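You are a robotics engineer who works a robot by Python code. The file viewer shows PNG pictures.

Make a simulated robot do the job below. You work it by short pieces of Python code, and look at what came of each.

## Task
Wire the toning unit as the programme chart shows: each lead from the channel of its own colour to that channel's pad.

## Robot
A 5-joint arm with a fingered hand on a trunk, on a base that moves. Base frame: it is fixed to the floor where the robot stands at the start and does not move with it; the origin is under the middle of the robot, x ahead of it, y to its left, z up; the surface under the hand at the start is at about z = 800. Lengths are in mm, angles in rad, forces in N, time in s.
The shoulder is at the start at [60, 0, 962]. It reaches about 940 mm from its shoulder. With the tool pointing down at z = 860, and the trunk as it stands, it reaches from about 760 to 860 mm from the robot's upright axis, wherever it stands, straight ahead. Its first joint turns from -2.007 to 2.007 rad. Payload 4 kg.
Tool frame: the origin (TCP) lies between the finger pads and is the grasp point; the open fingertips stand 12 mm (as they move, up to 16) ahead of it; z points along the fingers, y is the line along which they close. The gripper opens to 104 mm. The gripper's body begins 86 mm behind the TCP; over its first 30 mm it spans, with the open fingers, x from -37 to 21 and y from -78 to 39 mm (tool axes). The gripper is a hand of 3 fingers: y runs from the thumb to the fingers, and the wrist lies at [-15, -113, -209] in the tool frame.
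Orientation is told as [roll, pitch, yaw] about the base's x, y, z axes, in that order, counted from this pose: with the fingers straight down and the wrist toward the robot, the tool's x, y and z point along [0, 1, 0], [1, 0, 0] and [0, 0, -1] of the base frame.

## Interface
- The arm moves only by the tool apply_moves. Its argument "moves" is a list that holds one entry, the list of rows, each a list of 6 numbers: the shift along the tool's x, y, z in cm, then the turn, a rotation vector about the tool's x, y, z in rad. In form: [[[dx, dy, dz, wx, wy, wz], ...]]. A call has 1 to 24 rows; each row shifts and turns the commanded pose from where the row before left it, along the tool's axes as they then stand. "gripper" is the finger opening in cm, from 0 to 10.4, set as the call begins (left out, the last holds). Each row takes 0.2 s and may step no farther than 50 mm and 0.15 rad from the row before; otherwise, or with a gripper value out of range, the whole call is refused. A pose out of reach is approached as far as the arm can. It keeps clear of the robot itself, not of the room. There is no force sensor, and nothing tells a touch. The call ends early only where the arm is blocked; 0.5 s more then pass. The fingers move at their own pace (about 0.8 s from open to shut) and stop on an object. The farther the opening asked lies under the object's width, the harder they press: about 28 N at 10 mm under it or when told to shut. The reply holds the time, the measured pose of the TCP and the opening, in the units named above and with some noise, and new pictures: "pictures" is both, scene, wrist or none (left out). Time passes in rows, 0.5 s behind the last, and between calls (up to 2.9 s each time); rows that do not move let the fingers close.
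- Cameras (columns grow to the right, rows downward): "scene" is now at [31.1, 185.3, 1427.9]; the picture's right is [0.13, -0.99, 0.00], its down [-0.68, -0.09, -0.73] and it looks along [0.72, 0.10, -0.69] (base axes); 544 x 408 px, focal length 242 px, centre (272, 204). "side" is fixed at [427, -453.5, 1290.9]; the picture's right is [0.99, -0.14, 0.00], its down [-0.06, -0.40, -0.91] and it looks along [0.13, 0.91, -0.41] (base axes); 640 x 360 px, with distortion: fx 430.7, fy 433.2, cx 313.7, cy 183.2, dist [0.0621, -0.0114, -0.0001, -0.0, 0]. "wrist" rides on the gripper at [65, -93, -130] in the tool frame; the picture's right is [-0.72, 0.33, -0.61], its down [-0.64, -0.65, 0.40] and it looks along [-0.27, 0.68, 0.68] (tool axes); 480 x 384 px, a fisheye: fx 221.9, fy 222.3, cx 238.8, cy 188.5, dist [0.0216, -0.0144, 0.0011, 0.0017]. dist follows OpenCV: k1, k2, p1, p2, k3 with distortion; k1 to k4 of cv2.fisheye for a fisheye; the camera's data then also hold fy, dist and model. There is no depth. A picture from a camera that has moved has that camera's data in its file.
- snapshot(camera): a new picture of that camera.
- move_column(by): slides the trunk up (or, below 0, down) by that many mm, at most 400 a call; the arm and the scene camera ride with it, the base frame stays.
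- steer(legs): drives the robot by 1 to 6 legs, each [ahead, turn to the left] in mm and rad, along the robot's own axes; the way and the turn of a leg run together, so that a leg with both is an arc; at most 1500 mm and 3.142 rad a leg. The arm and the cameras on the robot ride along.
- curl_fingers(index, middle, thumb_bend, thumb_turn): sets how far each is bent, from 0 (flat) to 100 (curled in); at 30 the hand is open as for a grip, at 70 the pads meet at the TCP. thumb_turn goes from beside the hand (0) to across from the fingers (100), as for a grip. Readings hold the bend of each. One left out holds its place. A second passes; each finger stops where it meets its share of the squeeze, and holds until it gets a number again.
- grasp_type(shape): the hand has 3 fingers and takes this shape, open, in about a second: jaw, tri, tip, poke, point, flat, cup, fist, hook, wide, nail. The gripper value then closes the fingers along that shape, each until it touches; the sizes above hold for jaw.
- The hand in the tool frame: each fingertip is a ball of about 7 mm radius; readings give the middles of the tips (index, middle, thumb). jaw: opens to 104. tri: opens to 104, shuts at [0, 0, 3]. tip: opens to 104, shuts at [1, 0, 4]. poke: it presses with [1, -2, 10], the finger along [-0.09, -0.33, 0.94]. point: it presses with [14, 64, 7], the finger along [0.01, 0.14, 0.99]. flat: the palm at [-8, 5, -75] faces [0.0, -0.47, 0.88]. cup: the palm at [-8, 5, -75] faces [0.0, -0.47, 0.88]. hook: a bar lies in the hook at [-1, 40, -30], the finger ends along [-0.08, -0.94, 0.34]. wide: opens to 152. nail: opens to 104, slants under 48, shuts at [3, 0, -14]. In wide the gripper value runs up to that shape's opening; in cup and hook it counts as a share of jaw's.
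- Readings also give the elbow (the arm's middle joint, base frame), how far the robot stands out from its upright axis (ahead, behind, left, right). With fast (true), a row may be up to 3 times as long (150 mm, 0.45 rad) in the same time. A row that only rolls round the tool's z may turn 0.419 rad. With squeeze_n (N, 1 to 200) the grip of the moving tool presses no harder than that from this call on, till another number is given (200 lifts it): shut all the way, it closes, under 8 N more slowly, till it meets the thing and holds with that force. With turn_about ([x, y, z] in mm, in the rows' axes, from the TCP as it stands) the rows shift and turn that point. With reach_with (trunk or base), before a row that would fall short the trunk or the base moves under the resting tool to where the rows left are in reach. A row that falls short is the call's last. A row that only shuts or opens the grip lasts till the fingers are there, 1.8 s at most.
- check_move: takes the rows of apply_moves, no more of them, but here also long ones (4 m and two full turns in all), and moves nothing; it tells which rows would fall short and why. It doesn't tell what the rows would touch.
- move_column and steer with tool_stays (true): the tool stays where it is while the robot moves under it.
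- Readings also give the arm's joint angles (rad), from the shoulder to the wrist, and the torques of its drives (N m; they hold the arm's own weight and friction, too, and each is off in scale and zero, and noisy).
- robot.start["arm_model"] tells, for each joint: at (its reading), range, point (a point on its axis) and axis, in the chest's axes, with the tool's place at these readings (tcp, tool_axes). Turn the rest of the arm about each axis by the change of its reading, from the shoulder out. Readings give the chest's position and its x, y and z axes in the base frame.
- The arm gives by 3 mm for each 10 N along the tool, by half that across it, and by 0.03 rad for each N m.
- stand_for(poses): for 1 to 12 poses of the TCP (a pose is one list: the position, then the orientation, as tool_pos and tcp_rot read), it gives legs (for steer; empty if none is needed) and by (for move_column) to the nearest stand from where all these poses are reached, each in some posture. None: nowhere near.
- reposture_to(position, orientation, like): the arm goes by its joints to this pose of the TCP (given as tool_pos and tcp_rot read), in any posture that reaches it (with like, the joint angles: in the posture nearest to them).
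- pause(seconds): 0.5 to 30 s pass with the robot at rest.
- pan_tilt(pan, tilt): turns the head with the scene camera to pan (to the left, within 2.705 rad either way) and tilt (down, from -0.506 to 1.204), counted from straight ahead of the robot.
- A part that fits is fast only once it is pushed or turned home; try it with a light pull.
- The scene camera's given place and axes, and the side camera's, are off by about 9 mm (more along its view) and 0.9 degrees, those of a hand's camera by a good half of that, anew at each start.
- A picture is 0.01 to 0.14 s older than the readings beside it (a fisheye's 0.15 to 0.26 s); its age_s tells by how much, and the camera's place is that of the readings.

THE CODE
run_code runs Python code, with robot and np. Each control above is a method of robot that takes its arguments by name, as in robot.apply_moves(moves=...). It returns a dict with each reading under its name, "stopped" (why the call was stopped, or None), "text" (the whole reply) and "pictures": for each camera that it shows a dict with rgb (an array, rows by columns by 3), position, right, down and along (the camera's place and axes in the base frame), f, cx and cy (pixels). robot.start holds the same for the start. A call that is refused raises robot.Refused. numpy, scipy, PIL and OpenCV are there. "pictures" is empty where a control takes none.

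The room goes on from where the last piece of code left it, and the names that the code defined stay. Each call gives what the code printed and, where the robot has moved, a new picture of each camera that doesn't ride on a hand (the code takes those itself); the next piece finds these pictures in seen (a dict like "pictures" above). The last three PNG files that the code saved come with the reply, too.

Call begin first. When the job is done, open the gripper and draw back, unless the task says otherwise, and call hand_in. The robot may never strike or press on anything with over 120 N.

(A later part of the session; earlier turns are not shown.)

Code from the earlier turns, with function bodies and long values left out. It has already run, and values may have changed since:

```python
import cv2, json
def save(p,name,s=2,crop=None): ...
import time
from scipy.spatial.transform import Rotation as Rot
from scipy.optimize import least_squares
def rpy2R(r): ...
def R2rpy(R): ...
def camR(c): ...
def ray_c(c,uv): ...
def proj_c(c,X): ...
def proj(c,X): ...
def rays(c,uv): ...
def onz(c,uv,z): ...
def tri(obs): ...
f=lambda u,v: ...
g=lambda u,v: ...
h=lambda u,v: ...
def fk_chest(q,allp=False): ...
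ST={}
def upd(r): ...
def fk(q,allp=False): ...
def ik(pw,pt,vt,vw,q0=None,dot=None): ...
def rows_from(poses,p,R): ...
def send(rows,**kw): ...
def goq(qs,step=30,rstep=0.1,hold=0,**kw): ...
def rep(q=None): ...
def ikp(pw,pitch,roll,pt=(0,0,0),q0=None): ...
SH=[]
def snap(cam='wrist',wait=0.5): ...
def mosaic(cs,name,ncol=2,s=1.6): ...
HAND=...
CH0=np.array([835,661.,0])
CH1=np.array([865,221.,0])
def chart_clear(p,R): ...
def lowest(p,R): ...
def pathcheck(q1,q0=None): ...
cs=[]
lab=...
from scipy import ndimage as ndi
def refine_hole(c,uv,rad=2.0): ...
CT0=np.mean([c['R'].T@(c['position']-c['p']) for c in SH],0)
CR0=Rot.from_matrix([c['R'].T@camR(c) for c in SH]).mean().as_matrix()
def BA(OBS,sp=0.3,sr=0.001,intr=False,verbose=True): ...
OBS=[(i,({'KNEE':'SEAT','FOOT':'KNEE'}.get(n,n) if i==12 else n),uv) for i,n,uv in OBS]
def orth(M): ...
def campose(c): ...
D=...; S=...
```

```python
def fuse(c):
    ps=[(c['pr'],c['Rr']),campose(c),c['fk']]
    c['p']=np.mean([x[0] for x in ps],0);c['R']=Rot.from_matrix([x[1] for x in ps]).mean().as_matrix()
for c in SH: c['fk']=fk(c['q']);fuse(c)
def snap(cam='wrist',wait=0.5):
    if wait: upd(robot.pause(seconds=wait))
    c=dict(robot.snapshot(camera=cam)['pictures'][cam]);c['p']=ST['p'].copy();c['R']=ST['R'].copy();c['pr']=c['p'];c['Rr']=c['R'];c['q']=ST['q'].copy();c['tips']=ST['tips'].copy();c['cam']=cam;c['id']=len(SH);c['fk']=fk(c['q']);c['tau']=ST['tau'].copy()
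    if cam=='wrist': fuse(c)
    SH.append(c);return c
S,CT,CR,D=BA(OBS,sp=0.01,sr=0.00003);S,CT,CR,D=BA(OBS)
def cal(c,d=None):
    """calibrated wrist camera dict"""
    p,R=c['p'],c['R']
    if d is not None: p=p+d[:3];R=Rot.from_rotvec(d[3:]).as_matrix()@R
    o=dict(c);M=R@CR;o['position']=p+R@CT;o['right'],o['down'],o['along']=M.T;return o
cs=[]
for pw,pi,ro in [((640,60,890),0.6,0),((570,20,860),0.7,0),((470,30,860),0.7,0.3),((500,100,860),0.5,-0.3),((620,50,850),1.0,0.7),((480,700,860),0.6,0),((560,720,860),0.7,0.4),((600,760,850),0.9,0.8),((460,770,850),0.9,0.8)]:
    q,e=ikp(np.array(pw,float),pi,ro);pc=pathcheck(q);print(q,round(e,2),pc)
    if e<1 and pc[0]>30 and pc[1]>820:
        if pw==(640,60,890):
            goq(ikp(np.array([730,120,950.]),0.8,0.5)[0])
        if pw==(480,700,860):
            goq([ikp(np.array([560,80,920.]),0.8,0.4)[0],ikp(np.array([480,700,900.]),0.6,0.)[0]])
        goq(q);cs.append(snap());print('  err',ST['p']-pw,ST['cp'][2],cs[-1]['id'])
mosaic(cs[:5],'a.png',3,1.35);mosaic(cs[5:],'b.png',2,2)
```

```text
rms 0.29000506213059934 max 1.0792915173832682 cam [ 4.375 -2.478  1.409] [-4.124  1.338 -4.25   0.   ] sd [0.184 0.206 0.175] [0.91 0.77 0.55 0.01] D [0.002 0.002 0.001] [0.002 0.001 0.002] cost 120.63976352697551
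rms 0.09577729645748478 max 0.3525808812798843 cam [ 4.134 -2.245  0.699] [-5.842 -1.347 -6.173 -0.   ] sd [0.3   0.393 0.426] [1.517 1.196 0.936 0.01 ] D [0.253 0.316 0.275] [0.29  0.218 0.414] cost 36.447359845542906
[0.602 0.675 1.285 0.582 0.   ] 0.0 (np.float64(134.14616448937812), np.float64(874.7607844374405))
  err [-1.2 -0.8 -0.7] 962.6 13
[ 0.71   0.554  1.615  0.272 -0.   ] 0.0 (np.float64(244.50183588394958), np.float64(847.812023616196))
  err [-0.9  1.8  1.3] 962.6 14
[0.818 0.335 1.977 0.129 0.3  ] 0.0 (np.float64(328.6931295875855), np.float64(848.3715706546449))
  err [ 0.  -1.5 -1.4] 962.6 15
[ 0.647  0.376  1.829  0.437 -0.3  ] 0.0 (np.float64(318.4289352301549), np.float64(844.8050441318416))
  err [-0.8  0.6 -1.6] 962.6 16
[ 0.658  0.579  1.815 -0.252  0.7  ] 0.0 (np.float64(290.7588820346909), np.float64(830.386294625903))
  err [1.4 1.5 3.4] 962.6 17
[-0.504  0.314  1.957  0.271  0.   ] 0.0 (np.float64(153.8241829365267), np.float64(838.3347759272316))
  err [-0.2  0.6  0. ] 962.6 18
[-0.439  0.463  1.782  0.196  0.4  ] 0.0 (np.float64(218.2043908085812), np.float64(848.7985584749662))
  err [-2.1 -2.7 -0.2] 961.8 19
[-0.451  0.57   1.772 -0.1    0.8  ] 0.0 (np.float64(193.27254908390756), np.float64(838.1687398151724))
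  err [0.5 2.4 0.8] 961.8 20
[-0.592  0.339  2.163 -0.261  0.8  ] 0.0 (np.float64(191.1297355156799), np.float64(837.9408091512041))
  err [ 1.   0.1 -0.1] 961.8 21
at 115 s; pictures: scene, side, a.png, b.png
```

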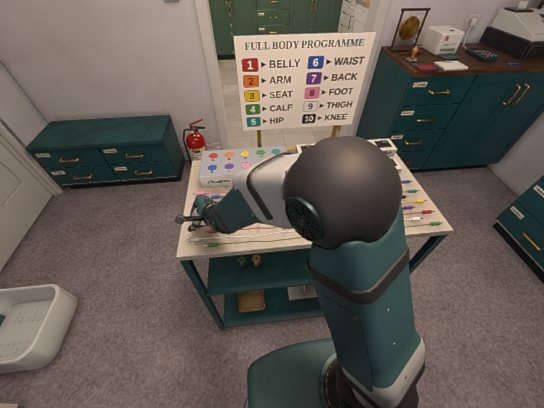

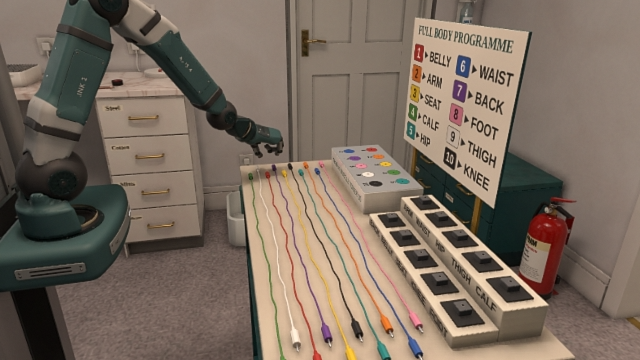

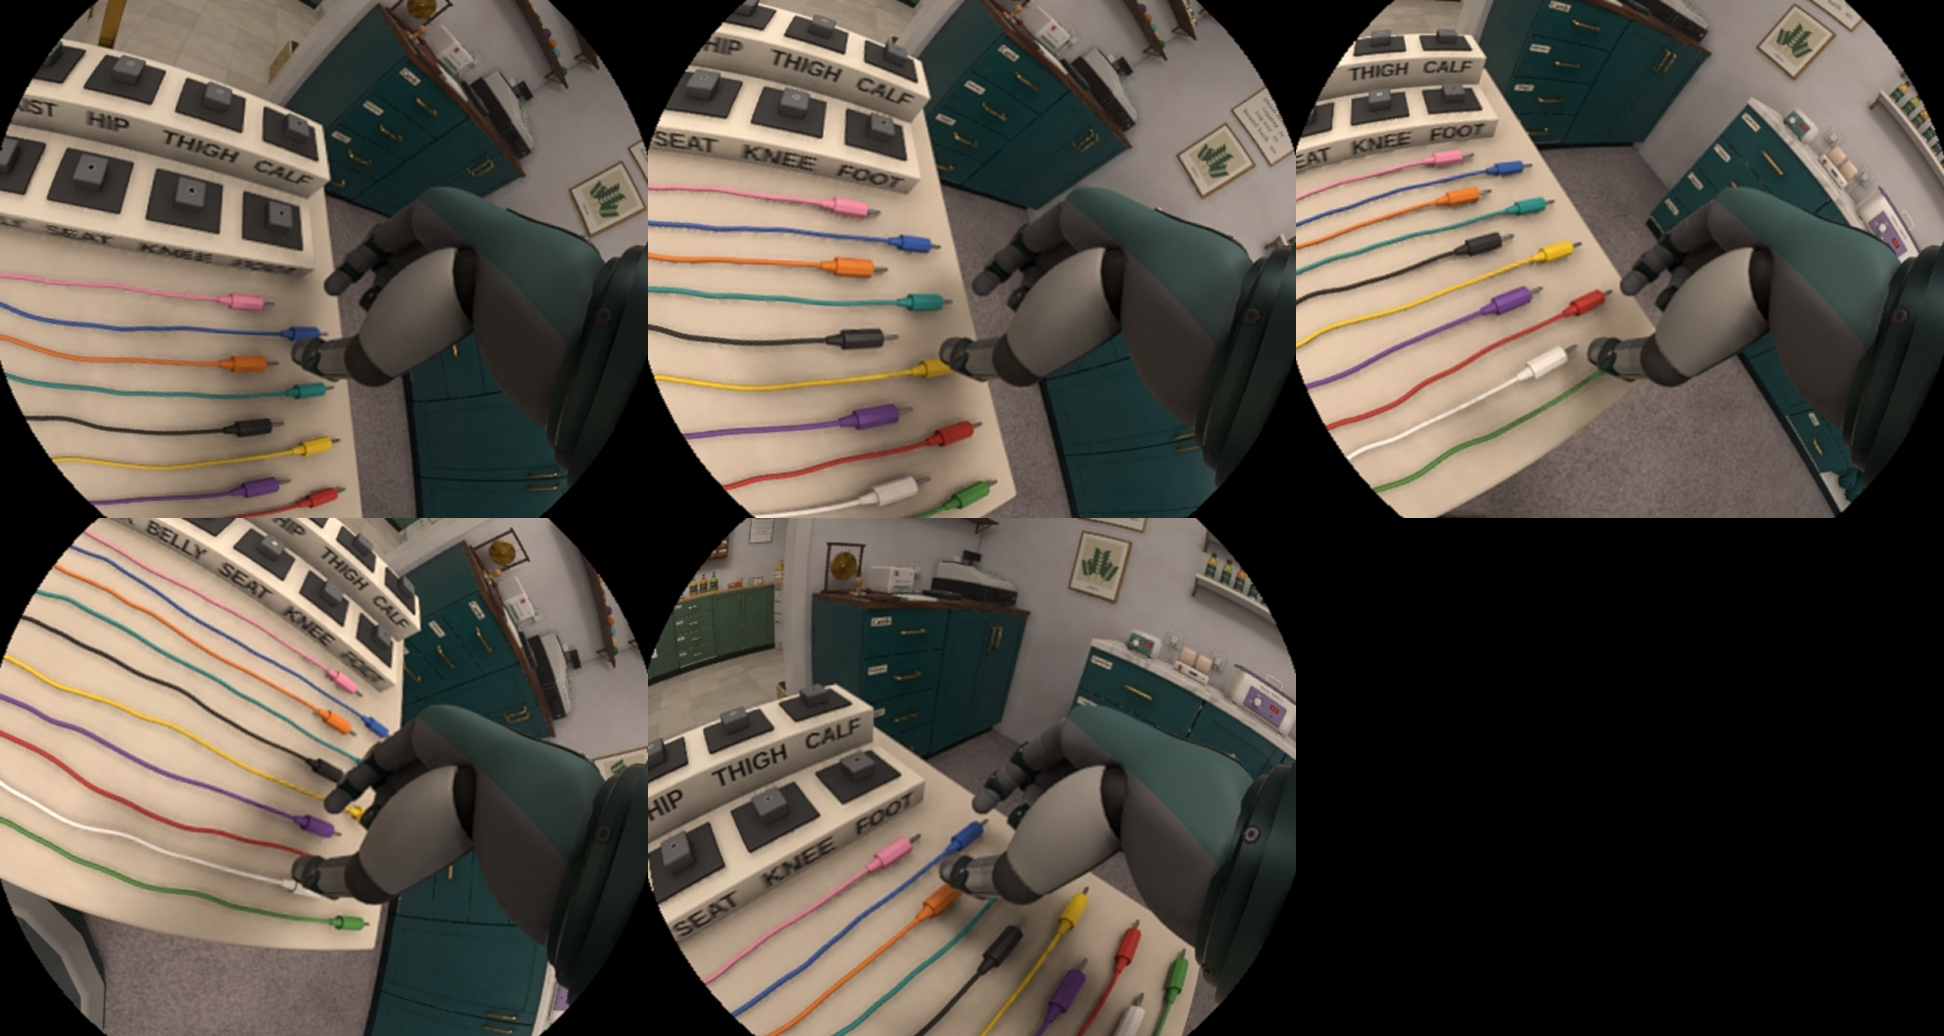

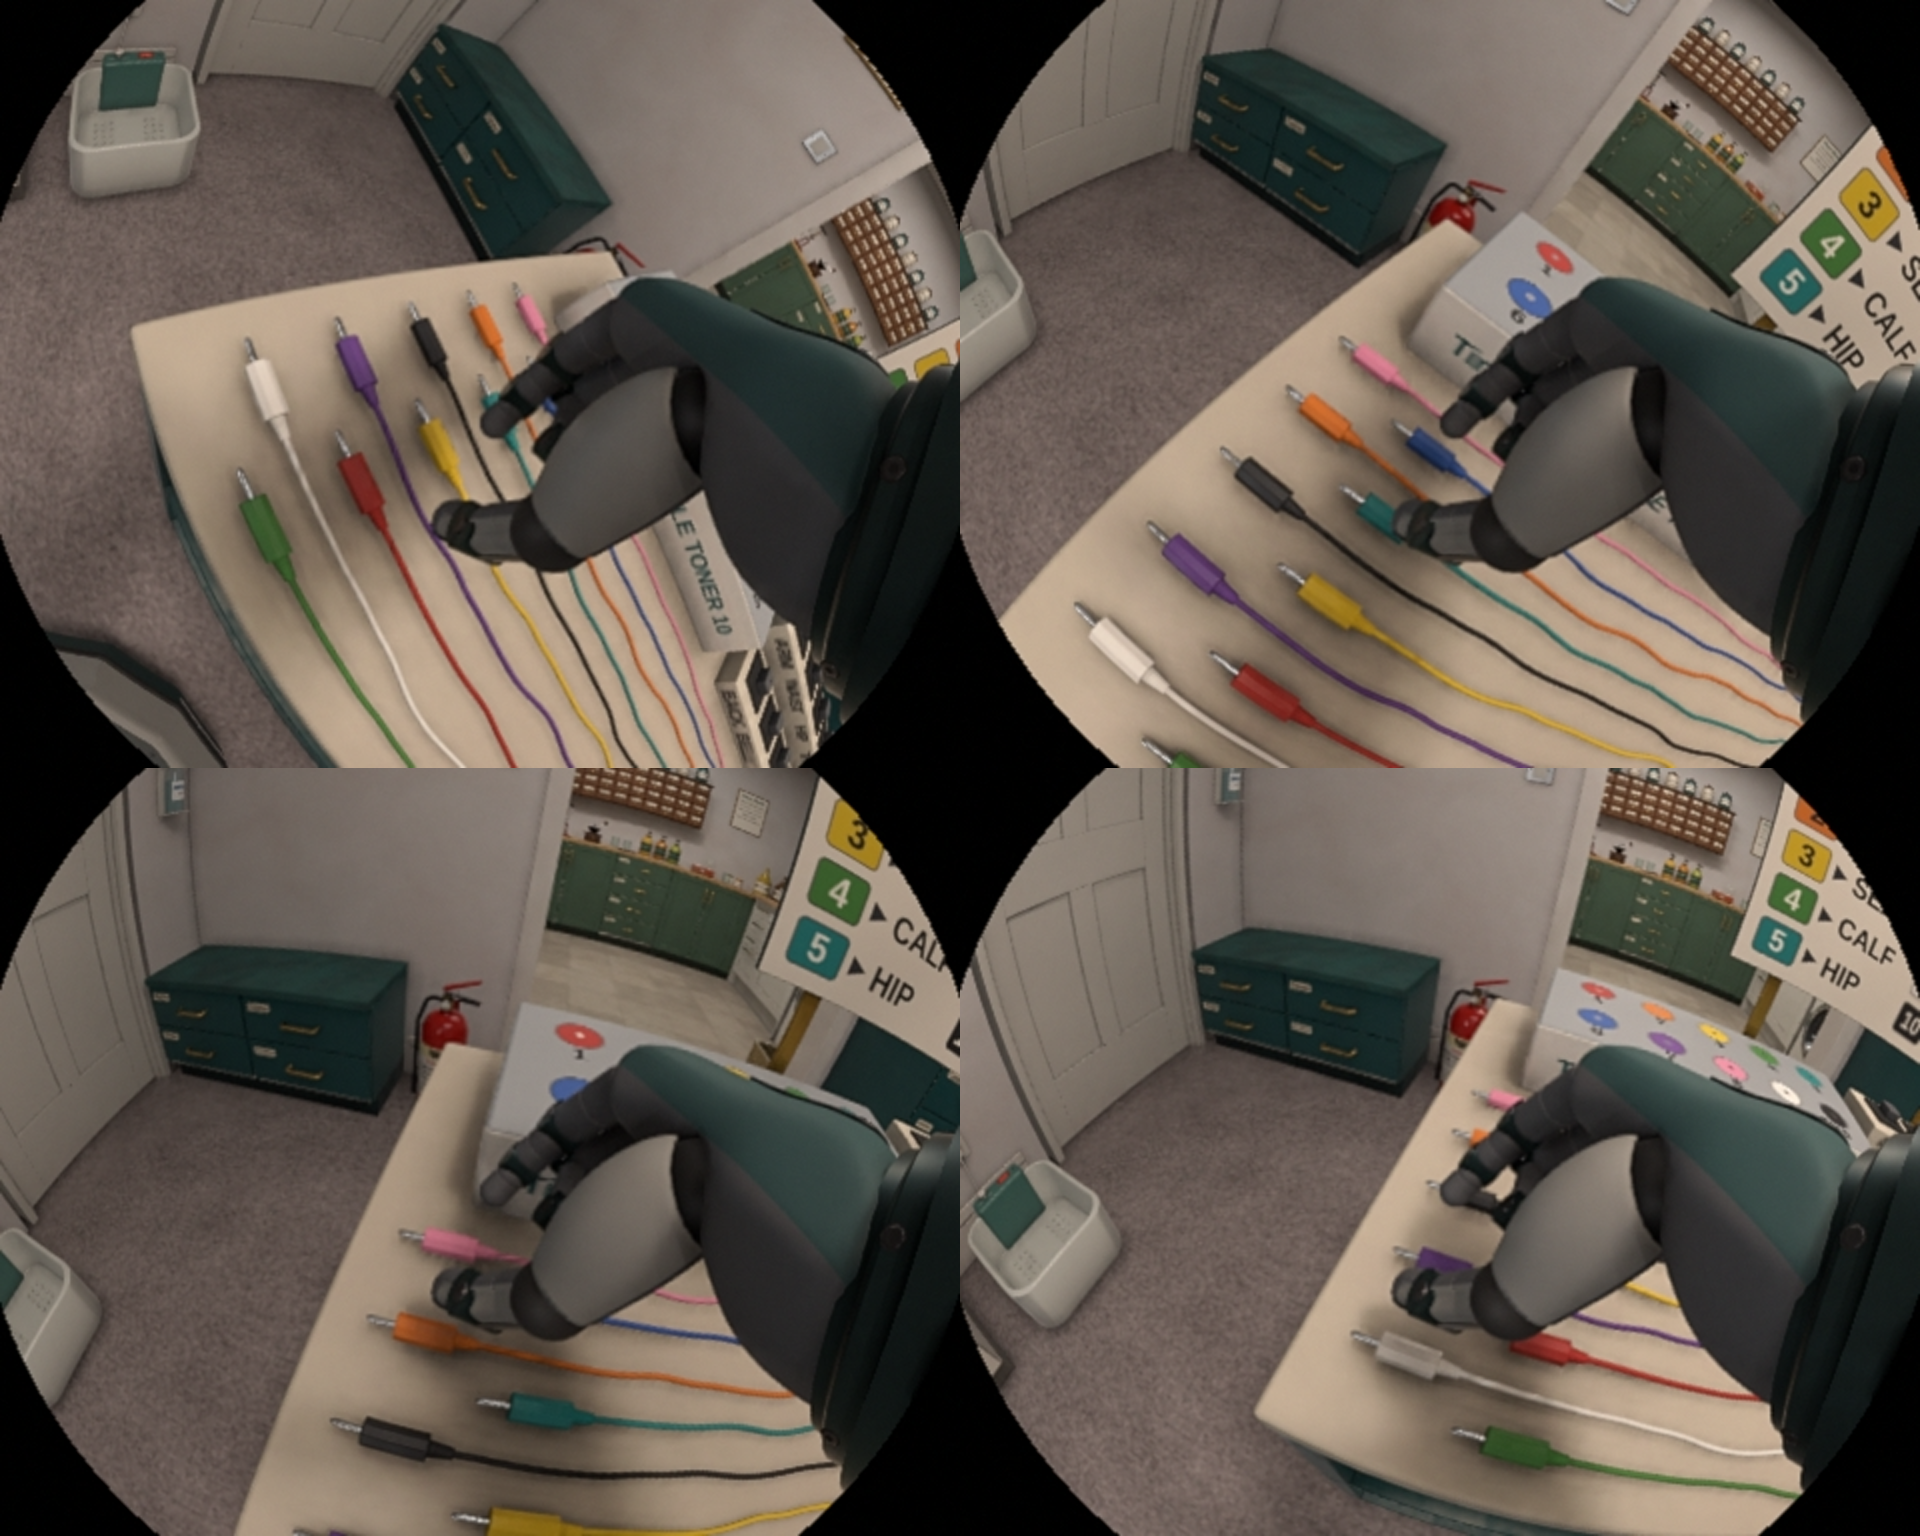

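```python
def crop(c,cx,cy,w=70,h=50,s=8):
    im=c['rgb'] if isinstance(c,dict) else c
    x0=int(round(cx-w/2));y0=int(round(cy-h/2))
    im=cv2.copyMakeBorder(np.ascontiguousarray(im),100,100,100,100,cv2.BORDER_CONSTANT)
    o=cv2.resize(im[y0+100:y0+100+h,x0+100:x0+100+w],None,fx=s,fy=s,interpolation=cv2.INTER_LANCZOS4)
    return o,(x0,y0,s)
L=[crop(SH[20],200,335)[0],crop(SH[20],272,322)[0],crop(SH[20],215,282)[0],crop(SH[21],222,292)[0],crop(SH[21],276,340)[0],crop(SH[19],147,345)[0],crop(SH[14],168,308)[0],crop(SH[14],155,250)[0],crop(SH[17],317,295)[0]]
mosaic(L,'a.png',3,1)
save(seen['side'],'b.png',9,(280,290,440,360))
```

```text
at 115 s; pictures: a.png, b.png
```

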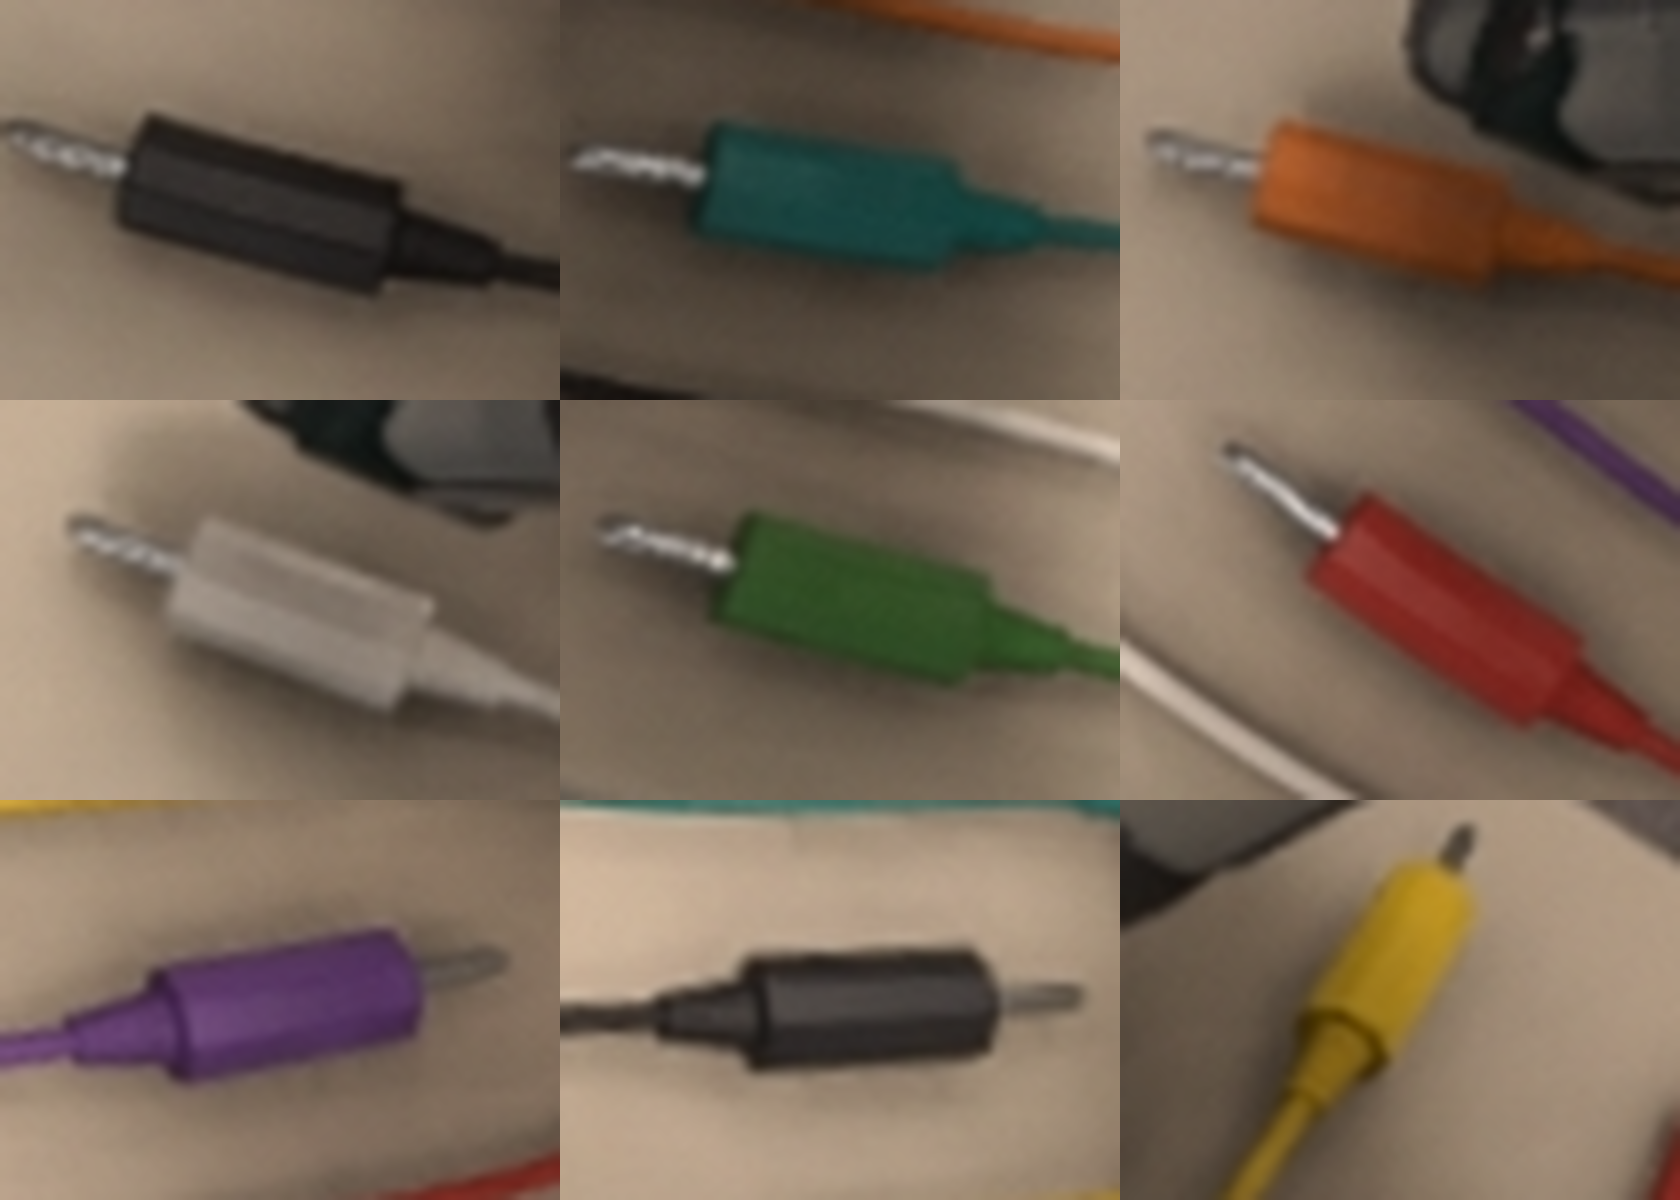

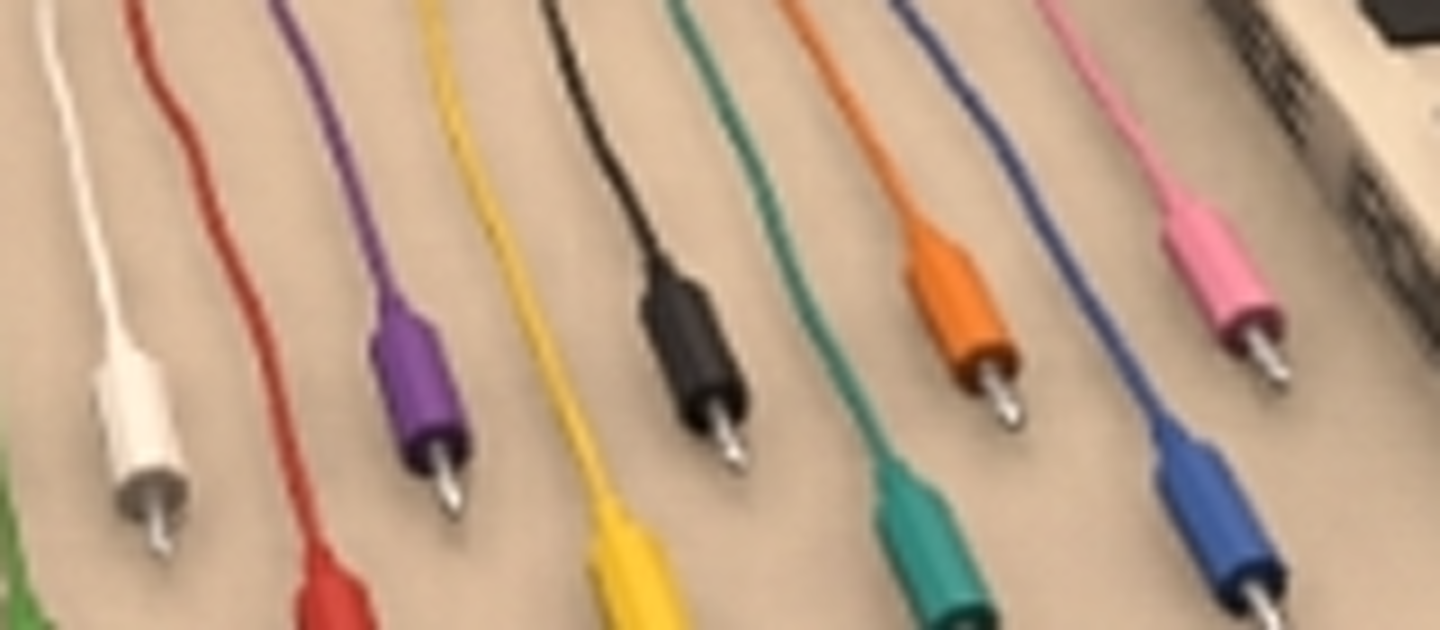

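```python
from scipy.special import ndtr
G=dict(Rb=6.2,Lb=28.,rp=1.75,Lp=14.,r1=4.0,r2=2.4,Lc=12.,sig=0.65)
def frame(a,up,roll=0.):
    a=a/np.linalg.norm(a);x=up-a*(up@a);x/=np.linalg.norm(x);y=np.cross(a,x)
    c,s=np.cos(roll),np.sin(roll);return np.array([c*x+s*y,-s*x+c*y,a]).T
def ring(r,z,n,off=0.):
    t=(np.arange(n)+off)*2*np.pi/n;return np.c_[r*np.cos(t),r*np.sin(t),np.full(n,z)]
def parts(g):
    Rv=g['Rb']/np.cos(np.pi/8)
    return (np.r_[ring(Rv,0,8,.5),ring(Rv,-g['Lb'],8,.5)],np.r_[ring(g['rp'],0,12),ring(g['rp'],g['Lp']-2.5,12),ring(g['rp']*.45,g['Lp'],12)],np.r_[ring(g['r1'],-g['Lb'],12),ring(g['r2'],-g['Lb']-g['Lc'],12)])
def hull(P): return P[cv2.convexHull(P.astype(np.float32),returnPoints=False)[:,0]]
def sdist(H,px):
    e=np.roll(H,-1,0)-H;l=np.linalg.norm(e,axis=1);k=l>1e-6;H=H[k];e=e[k]/l[k,None]
    n=np.c_[-e[:,1],e[:,0]]
    if ((H.mean(0)-H)*n).sum()<0: n=-n
    return (px@n.T-(H*n).sum(1)).min(1)
class View:
    def __init__(s,c,o,F,g=None,mask=None,band=4.5,usepin=True):
        g=g or G;s.c=c;Ps=[proj(c,o+V@F.T) for V in parts(g)];A=np.vstack(Ps)
        x0,y0=np.maximum(A.min(0)-8,1).astype(int);x1,y1=np.minimum(A.max(0)+8,[c['rgb'].shape[1]-2,c['rgb'].shape[0]-2]).astype(int)
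        X,Y=np.meshgrid(np.arange(x0,x1+1),np.arange(y0,y1+1));px=np.c_[X.ravel(),Y.ravel()].astype(float)
        d=np.array([sdist(hull(P),px) for P in Ps]);k=d.max(0)>-band
        cab=proj(c,o+np.r_[ring(2.2,-g['Lb']-g['Lc']+0.5,8),ring(5,-g['Lb']-g['Lc']-15,8)]@F.T);k&=sdist(hull(cab),px)<-1.2
        if mask is not None: k&=~mask[px[:,1].astype(int),px[:,0].astype(int)]
        s.px=px=px[k];s.I=c['rgb'][px[:,1].astype(int),px[:,0].astype(int)].astype(float)
        s.w=np.ones(len(px));s.w0=np.where((d[1][k]>0.3)&(d[0][k]<0),0.5,1.0)
        gx,gy=np.meshgrid(np.arange(x0-3,x1+7,7.),np.arange(y0-3,y1+7,7.));cen=np.c_[gx.ravel(),gy.ravel()]
        B=np.exp(-((px[:,None]-cen)**2).sum(2)/(2*4.5**2));B=B[:,B.max(0)>0.55];s.B=B/(B.sum(1,keepdims=True)+1e-9)
    def res(s,o,F,g=None,full=False):
        g=g or G;c=s.c;px=s.px;V=parts(g);Ps=[proj(c,o+v@F.T) for v in V]
        m=[ndtr(sdist(hull(P),px)/g['sig']) for P in Ps];cam=(c['position']-o)@F
        if cam[2]>0: mp=m[1];mb=m[0]*(1-mp)
        else: mb=m[0];mp=m[1]*(1-mb)
        if cam[2]<-g['Lb']: mc=m[2];mb=mb*(1-mc)
        else: mc=m[2]*(1-mb)
        fs=[]
        for i in range(8):
            t=i*np.pi/4;vis=cam[0]*np.cos(t)+cam[1]*np.sin(t)-g['Rb']
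            fs.append(ndtr(sdist(Ps[0][[(i-1)%8,i,8+i,8+(i-1)%8]],px)/g['sig'])*min(1,vis/40) if vis>0 else np.zeros(len(px)))
        vis=cam[2] if cam[2]>0 else -g['Lb']-cam[2]
        fs.append(ndtr(sdist(Ps[0][:8] if cam[2]>0 else Ps[0][8:],px)/g['sig'])*np.clip(vis/20,0,1))
        fs=np.array(fs).T+1e-9;fs/=fs.sum(1,keepdims=True)
        ax=proj(c,[o,o+F[:,2]*10]);t=ax[1]-ax[0];sc=np.linalg.norm(t);t/=sc;lat=np.clip((px-ax[0])@[-t[1],t[0]]/2,-2,2);al=(px-ax[0])@t/20
        bg=np.clip(1-mb-mp-mc,0,1)
        A=np.c_[mb,mb*al,mp,mp*np.clip(lat,-1,1),mc,mc*lat,bg,fs*mb[:,None],s.B*bg[:,None]]
        reg=np.r_[1e-4,0.05,1e-4,0.5,1e-4,0.2,1e-4,np.full(9,0.3),np.full(s.B.shape[1],0.03)]
        w=(s.w*s.w0)[:,None];Aw=A*w
        co=np.linalg.solve(Aw.T@Aw+np.diag(reg),Aw.T@(s.I*w));e=s.I-A@co
        if full: return e,A@co
        return np.r_[(e*w).ravel(),(co*np.sqrt(reg)[:,None]).ravel()]
    def rew(s,o,F,g=None,k=14):
        e=np.linalg.norm(s.res(o,F,g,True)[0],axis=1);s.w=1/np.sqrt(1+(e/k)**2)**0.7;return np.median(e),np.sqrt((e**2).mean())
def overlay(c,plugs,cen=None,w=80,h=70,s=7,pts=None,g=None):
    if cen is None: cen=proj(c,plugs[0][0]-plugs[0][1][:,2]*10)[0]
    im,(x0,y0,s)=crop(c,cen[0],cen[1],w,h,s);T=lambda P:(((P-[x0,y0]+.5)*s-.5)*16).round().astype(np.int32)
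    for o,F in plugs:
        for V in parts(g or G): cv2.polylines(im,[T(hull(proj(c,o+V@F.T)))],True,(0,255,255),1,cv2.LINE_AA,4)
    if pts is not None:
        for P in pts:
            P=np.array(P,float).reshape(-1,3)
            if len(P)==1: cv2.circle(im,tuple(int(v) for v in T(proj(c,P))[0]),40,(255,255,0),1,cv2.LINE_AA,4)
            else: cv2.polylines(im,[T(proj(c,P))],True,(255,255,0),1,cv2.LINE_AA,4)
    return im
# hand mask from the survey pictures (pixels that never change)
stack=np.array([c['rgb'].astype(float)/c['rgb'][230:300,330:400].mean() for c in SH])
HM=np.zeros((384,480),np.uint8)
cv2.fillPoly(HM,[np.array([(238,212),(250,188),(275,160),(305,143),(318,136),(380,150),(480,175),(480,384),(400,384),(395,310),(360,275),(345,245),(290,290),(245,289),(222,275),(213,259),(222,247),(255,248),(266,232),(262,215),(246,222)],np.int32)],1)
HM=cv2.dilate(HM,np.ones((5,5)))>0
HM|=ndi.binary_dilation(np.array([c['rgb'] for c in SH]).max((0,3))<14,iterations=4)
UP=np.array([0,0,1.])
# rough body centres from two views each
def mz(i,u,v,s,ox,oy): return (cal(SH[i]),((u-ox+.5)/s-.5,(v-oy+.5)/s-.5))
Lb={'pink':[mz(0,316,360,2,0,0),mz(19,1378,365,2,960,0),mz(20,448,1244,2,0,768)],'orange':[mz(0,257,388,2,0,0),mz(19,1326,417,2,960,0),mz(20,423,1332,2,0,768)],
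'black':[mz(0,194,421,2,0,0),mz(19,1264,484,2,960,0),mz(20,395,1440,2,0,768)],'purple':[mz(0,129,456,2,0,0),mz(19,1193,564,2,960,0),mz(18,356,362,2,0,0)],
'white':[mz(0,66,493,2,0,0),mz(19,1120,648,2,960,0),mz(18,265,390,2,0,0)],'blue':[mz(0,326,443,2,0,0),mz(19,1433,450,2,960,0),mz(1,1082,423,2,960,0)],
'teal':[mz(0,265,477,2,0,0),mz(20,543,1411,2,0,768),mz(1,1019,470,2,960,0)],'yellow':[mz(0,202,516,2,0,0),mz(19,1330,603,2,960,0),mz(18,437,442,2,0,0)],
'red':[mz(0,141,554,2,0,0),mz(19,1266,692,2,960,0),mz(18,361,482,2,0,0)],'green':[mz(0,79,591,2,0,0),mz(21,1516,1447,2,960,768),mz(18,265,529,2,0,0)]}
Rb_={'pink':[mz(13,247,302,1.35,0,0),mz(14,850,207,1.35,648,0),mz(17,895,852,1.35,648,518)],'blue':[mz(13,303,333,1.35,0,0),mz(14,915,243,1.35,648,0),mz(17,968,835,1.35,648,518)],
'orange':[mz(13,249,363,1.35,0,0),mz(14,854,267,1.35,648,0),mz(16,337,722,1.35,0,518)],'teal':[mz(13,311,390,1.35,0,0),mz(14,927,302,1.35,648,0),mz(15,1531,206,1.35,1296,0)],
'black':[mz(13,253,427,1.35,0,0),mz(14,861,338,1.35,648,0),mz(17,1003,946,1.35,648,518)],'yellow':[mz(13,316,445,1.35,0,0),mz(15,1559,250,1.35,1296,0),mz(17,1074,910,1.35,648,518)],
'purple':[mz(13,261,487,1.35,0,0),mz(14,878,415,1.35,648,0),mz(16,319,825,1.35,0,518)],'red':[mz(14,956,432,1.35,648,0),mz(15,1589,301,1.35,1296,0),mz(17,1128,945,1.35,648,518)],
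'white':[mz(14,896,490,1.35,648,0),mz(15,1548,361,1.35,1296,0)],'green':[mz(14,972,494,1.35,648,0),mz(16,349,922,1.35,0,518),mz(17,1177,971,1.35,648,518)]}
PL={}
for side,d in(('L',Lb),('R',Rb_)):
    for n,ob in d.items():
        X=tri(ob);print(n,side,X,max(np.linalg.norm(proj(c,X)-uv) for c,uv in ob).round(1));PL[n,side]=dict(c=X)
```

```text
pink L [620.352 776.778 807.729] 1.8
orange L [572.412 774.576 806.2  ] 1.3
black L [523.164 771.009 806.716] 0.9
purple L [474.299 768.314 807.455] 1.4
white L [425.036 765.347 807.251] 0.5
blue L [599.267 720.905 808.402] 1.0
teal L [551.151 718.681 808.281] 1.8
yellow L [501.255 715.886 808.558] 2.4
red L [453.737 712.451 806.629] 1.6
green L [404.24  709.618 808.001] 1.0
pink R [664.117  74.633 808.653] 0.5
blue R [644.277  19.257 806.969] 0.7
orange R [616.628  70.908 805.811] 0.5
teal R [594.593  14.787 807.027] 0.4
black R [566.984  69.318 807.514] 0.5
yellow R [545.972  11.35  806.178] 1.1
purple R [518.344  65.253 808.07 ] 0.9
red R [497.081   8.996 806.975] 0.8
white R [468.999  62.001 808.543] 0.3
green R [447.167   3.275 803.75 ] 1.8
at 115 s; pictures: none, as the robot has not moved
```

```python
def tplug(x):
    """x: centre xyz, yaw, pitch, roll -> origin(front face), frame"""
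    a=np.array([np.cos(x[3])*np.cos(x[4]),np.sin(x[3])*np.cos(x[4]),np.sin(x[4])]);return x[:3]+a*14,frame(a,UP,x[5])
def fit_one(c,x0,free=(0,1,3),g=None,mask=HM,iters=2,prior=None):
    x=np.array(x0,float);free=list(free);sc=np.array([1,1,1,.05,.05,.2])[free];g=g or G
    for it in range(iters+1):
        gg=dict(g); 
        if it==0: gg['sig']=1.2
        v=View(c,*tplug(x),g=gg,mask=mask,band=6 if it==0 else 4.5)
        if it: v.rew(*tplug(x),gg)
        xb=x.copy()
        def f(d):
            y=xb.copy();y[free]+=d*sc;return np.r_[v.res(*tplug(y),gg),d*2]
        s=least_squares(f,np.zeros(len(free)),max_nfev=12,diff_step=None,jac=lambda d:numjac(f,d))
        x[free]+=s.x*sc
    return x,v,v.rew(*tplug(x),g)
def numjac(f,d,h=0.02):
    f0=f(d);return np.array([(f(d+h*e)-f0)/h for e in np.eye(len(d))]).T
t0=time.time()
sets=[('black','L',[0,19,20,18]),('purple','L',[0,19,18]),('red','L',[0,19,18]),('green','L',[0,21,18]),('teal','L',[0,20,1]),('purple','R',[13,14,15,17]),('black','R',[13,14,15,17]),('orange','R',[13,14,15,3])]
VS=[];ims=[]
for n,sd_,ids in sets:
    for i in ids:
        x0=np.r_[PL[n,sd_]['c'][:2],807.2,(1.65 if sd_=='L' else -1.49),0,0]
        x,v,e=fit_one(cal(SH[i]),x0);VS.append([n,sd_,i,x,v]);print(n,sd_,i,x,np.round(e,1))
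print(time.time()-t0)
keys=['Rb','Lb','rp','Lp','r1','r2','Lc','sig']
for it in range(3):
    g0=dict(G)
    def f(d):
        g={k:g0[k]+d[j]*(0.2 if k=='sig' else 1) for j,k in enumerate(keys)}
        return np.concatenate([v.res(*tplug(x+np.r_[np.cos(x[3]),np.sin(x[3]),0,0,0,0]*(g['Lb']-g0['Lb'])/2),g) for _,_,_,x,v in VS])
    s=least_squares(f,np.zeros(8),jac=lambda d:numjac(f,d),max_nfev=6)
    G.update({k:g0[k]+s.x[j]*(0.2 if k=='sig' else 1) for j,k in enumerate(keys)});print({k:round(v,2) for k,v in G.items()})
    for e in VS:
        e[3],e[4],_=fit_one(cal(SH[e[2]]),e[3],iters=1)
print(time.time()-t0)
mosaic([overlay(v.c,[tplug(x)],w=70,h=55,s=6) for _,_,_,x,v in VS[:28:2]]+[overlay(v.c,[tplug(x)],w=70,h=55,s=6) for _,_,_,x,v in VS[17:20:2]],'a.png',4,1)
```

```text
black L 0 [522.566 770.367 807.2     1.629   0.      0.   ] [ 3.7 11. ]
black L 19 [522.069 769.271 807.2     1.632   0.      0.   ] [ 5.7 14.7]
black L 20 [522.259 769.94  807.2     1.637   0.      0.   ] [ 3.8 12.9]
black L 18 [522.948 770.357 807.2     1.615   0.      0.   ] [ 5.7 13.6]
purple L 0 [474.123 767.298 807.2     1.629   0.      0.   ] [3.9 9.8]
purple L 19 [473.48  766.34  807.2     1.632   0.      0.   ] [ 5.1 12.3]
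purple L 18 [474.539 767.332 807.2     1.641   0.      0.   ] [ 4.5 10.8]
red L 0 [453.224 711.611 807.2     1.63    0.      0.   ] [ 4.2 11.3]
red L 19 [452.72  710.897 807.2     1.613   0.      0.   ] [ 4.8 15.2]
red L 18 [453.615 711.802 807.2     1.618   0.      0.   ] [ 3.4 10.5]
green L 0 [404.623 708.479 807.2     1.607   0.      0.   ] [ 4.8 11.1]
green L 21 [403.682 708.394 807.2     1.635   0.      0.   ] [ 3.3 11.4]
green L 18 [404.043 708.74  807.2     1.621   0.      0.   ] [ 3.7 11.5]
teal L 0 [550.426 718.124 807.2     1.629   0.      0.   ] [3.2 9.2]
teal L 20 [550.836 717.256 807.2     1.604   0.      0.   ] [ 3.2 10.8]
teal L 1 [550.69  717.66  807.2     1.631   0.      0.   ] [ 4.6 11.3]
purple R 13 [517.892  67.13  807.2    -1.506   0.      0.   ] [4.4 9.8]
purple R 14 [517.736  65.443 807.2    -1.512   0.      0.   ] [ 4.8 10.3]
purple R 15 [517.564  66.93  807.2    -1.503   0.      0.   ] [ 5.6 14.3]
purple R 17 [518.175  67.43  807.2    -1.512   0.      0.   ] [3.4 7.8]
black R 13 [567.04   70.356 807.2    -1.506   0.      0.   ] [3.2 9.3]
black R 14 [566.307  70.173 807.2    -1.509   0.      0.   ] [ 4.9 16.3]
black R 15 [566.247  70.226 807.2    -1.491   0.      0.   ] [ 6.3 16.9]
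black R 17 [567.021  69.289 807.2    -1.509   0.      0.   ] [ 4.5 12. ]
orange R 13 [615.641  73.185 807.2    -1.507   0.      0.   ] [4.5 9. ]
orange R 14 [615.677  73.145 807.2    -1.503   0.      0.   ] [ 6.3 15.8]
orange R 15 [615.335  73.362 807.2    -1.492   0.      0.   ] [ 7.8 15. ]
orange R 3 [615.859  72.854 807.2    -1.505   0.      0.   ] [ 3.9 10.1]
25.920304536819458
{'Rb': np.float64(5.96), 'Lb': np.float64(27.4), 'rp': np.float64(1.79), 'Lp': np.float64(13.76), 'r1': np.float64(3.99), 'r2': np.float64(0.52), 'Lc': np.float64(20.47), 'sig': np.float64(0.72)}
{'Rb': np.float64(5.8), 'Lb': np.float64(26.56), 'rp': np.float64(1.81), 'Lp': np.float64(13.68), 'r1': np.float64(3.85), 'r2': np.float64(0.4), 'Lc': np.float64(22.94), 'sig': np.float64(0.74)}
{'Rb': np.float64(5.74), 'Lb': np.float64(26.0), 'rp': np.float64(1.81), 'Lp': np.float64(13.63), 'r1': np.float64(3.77), 'r2': np.float64(0.46), 'Lc': np.float64(24.61), 'sig': np.float64(0.75)}
104.8992702960968
at 115 s; pictures: a.png
```

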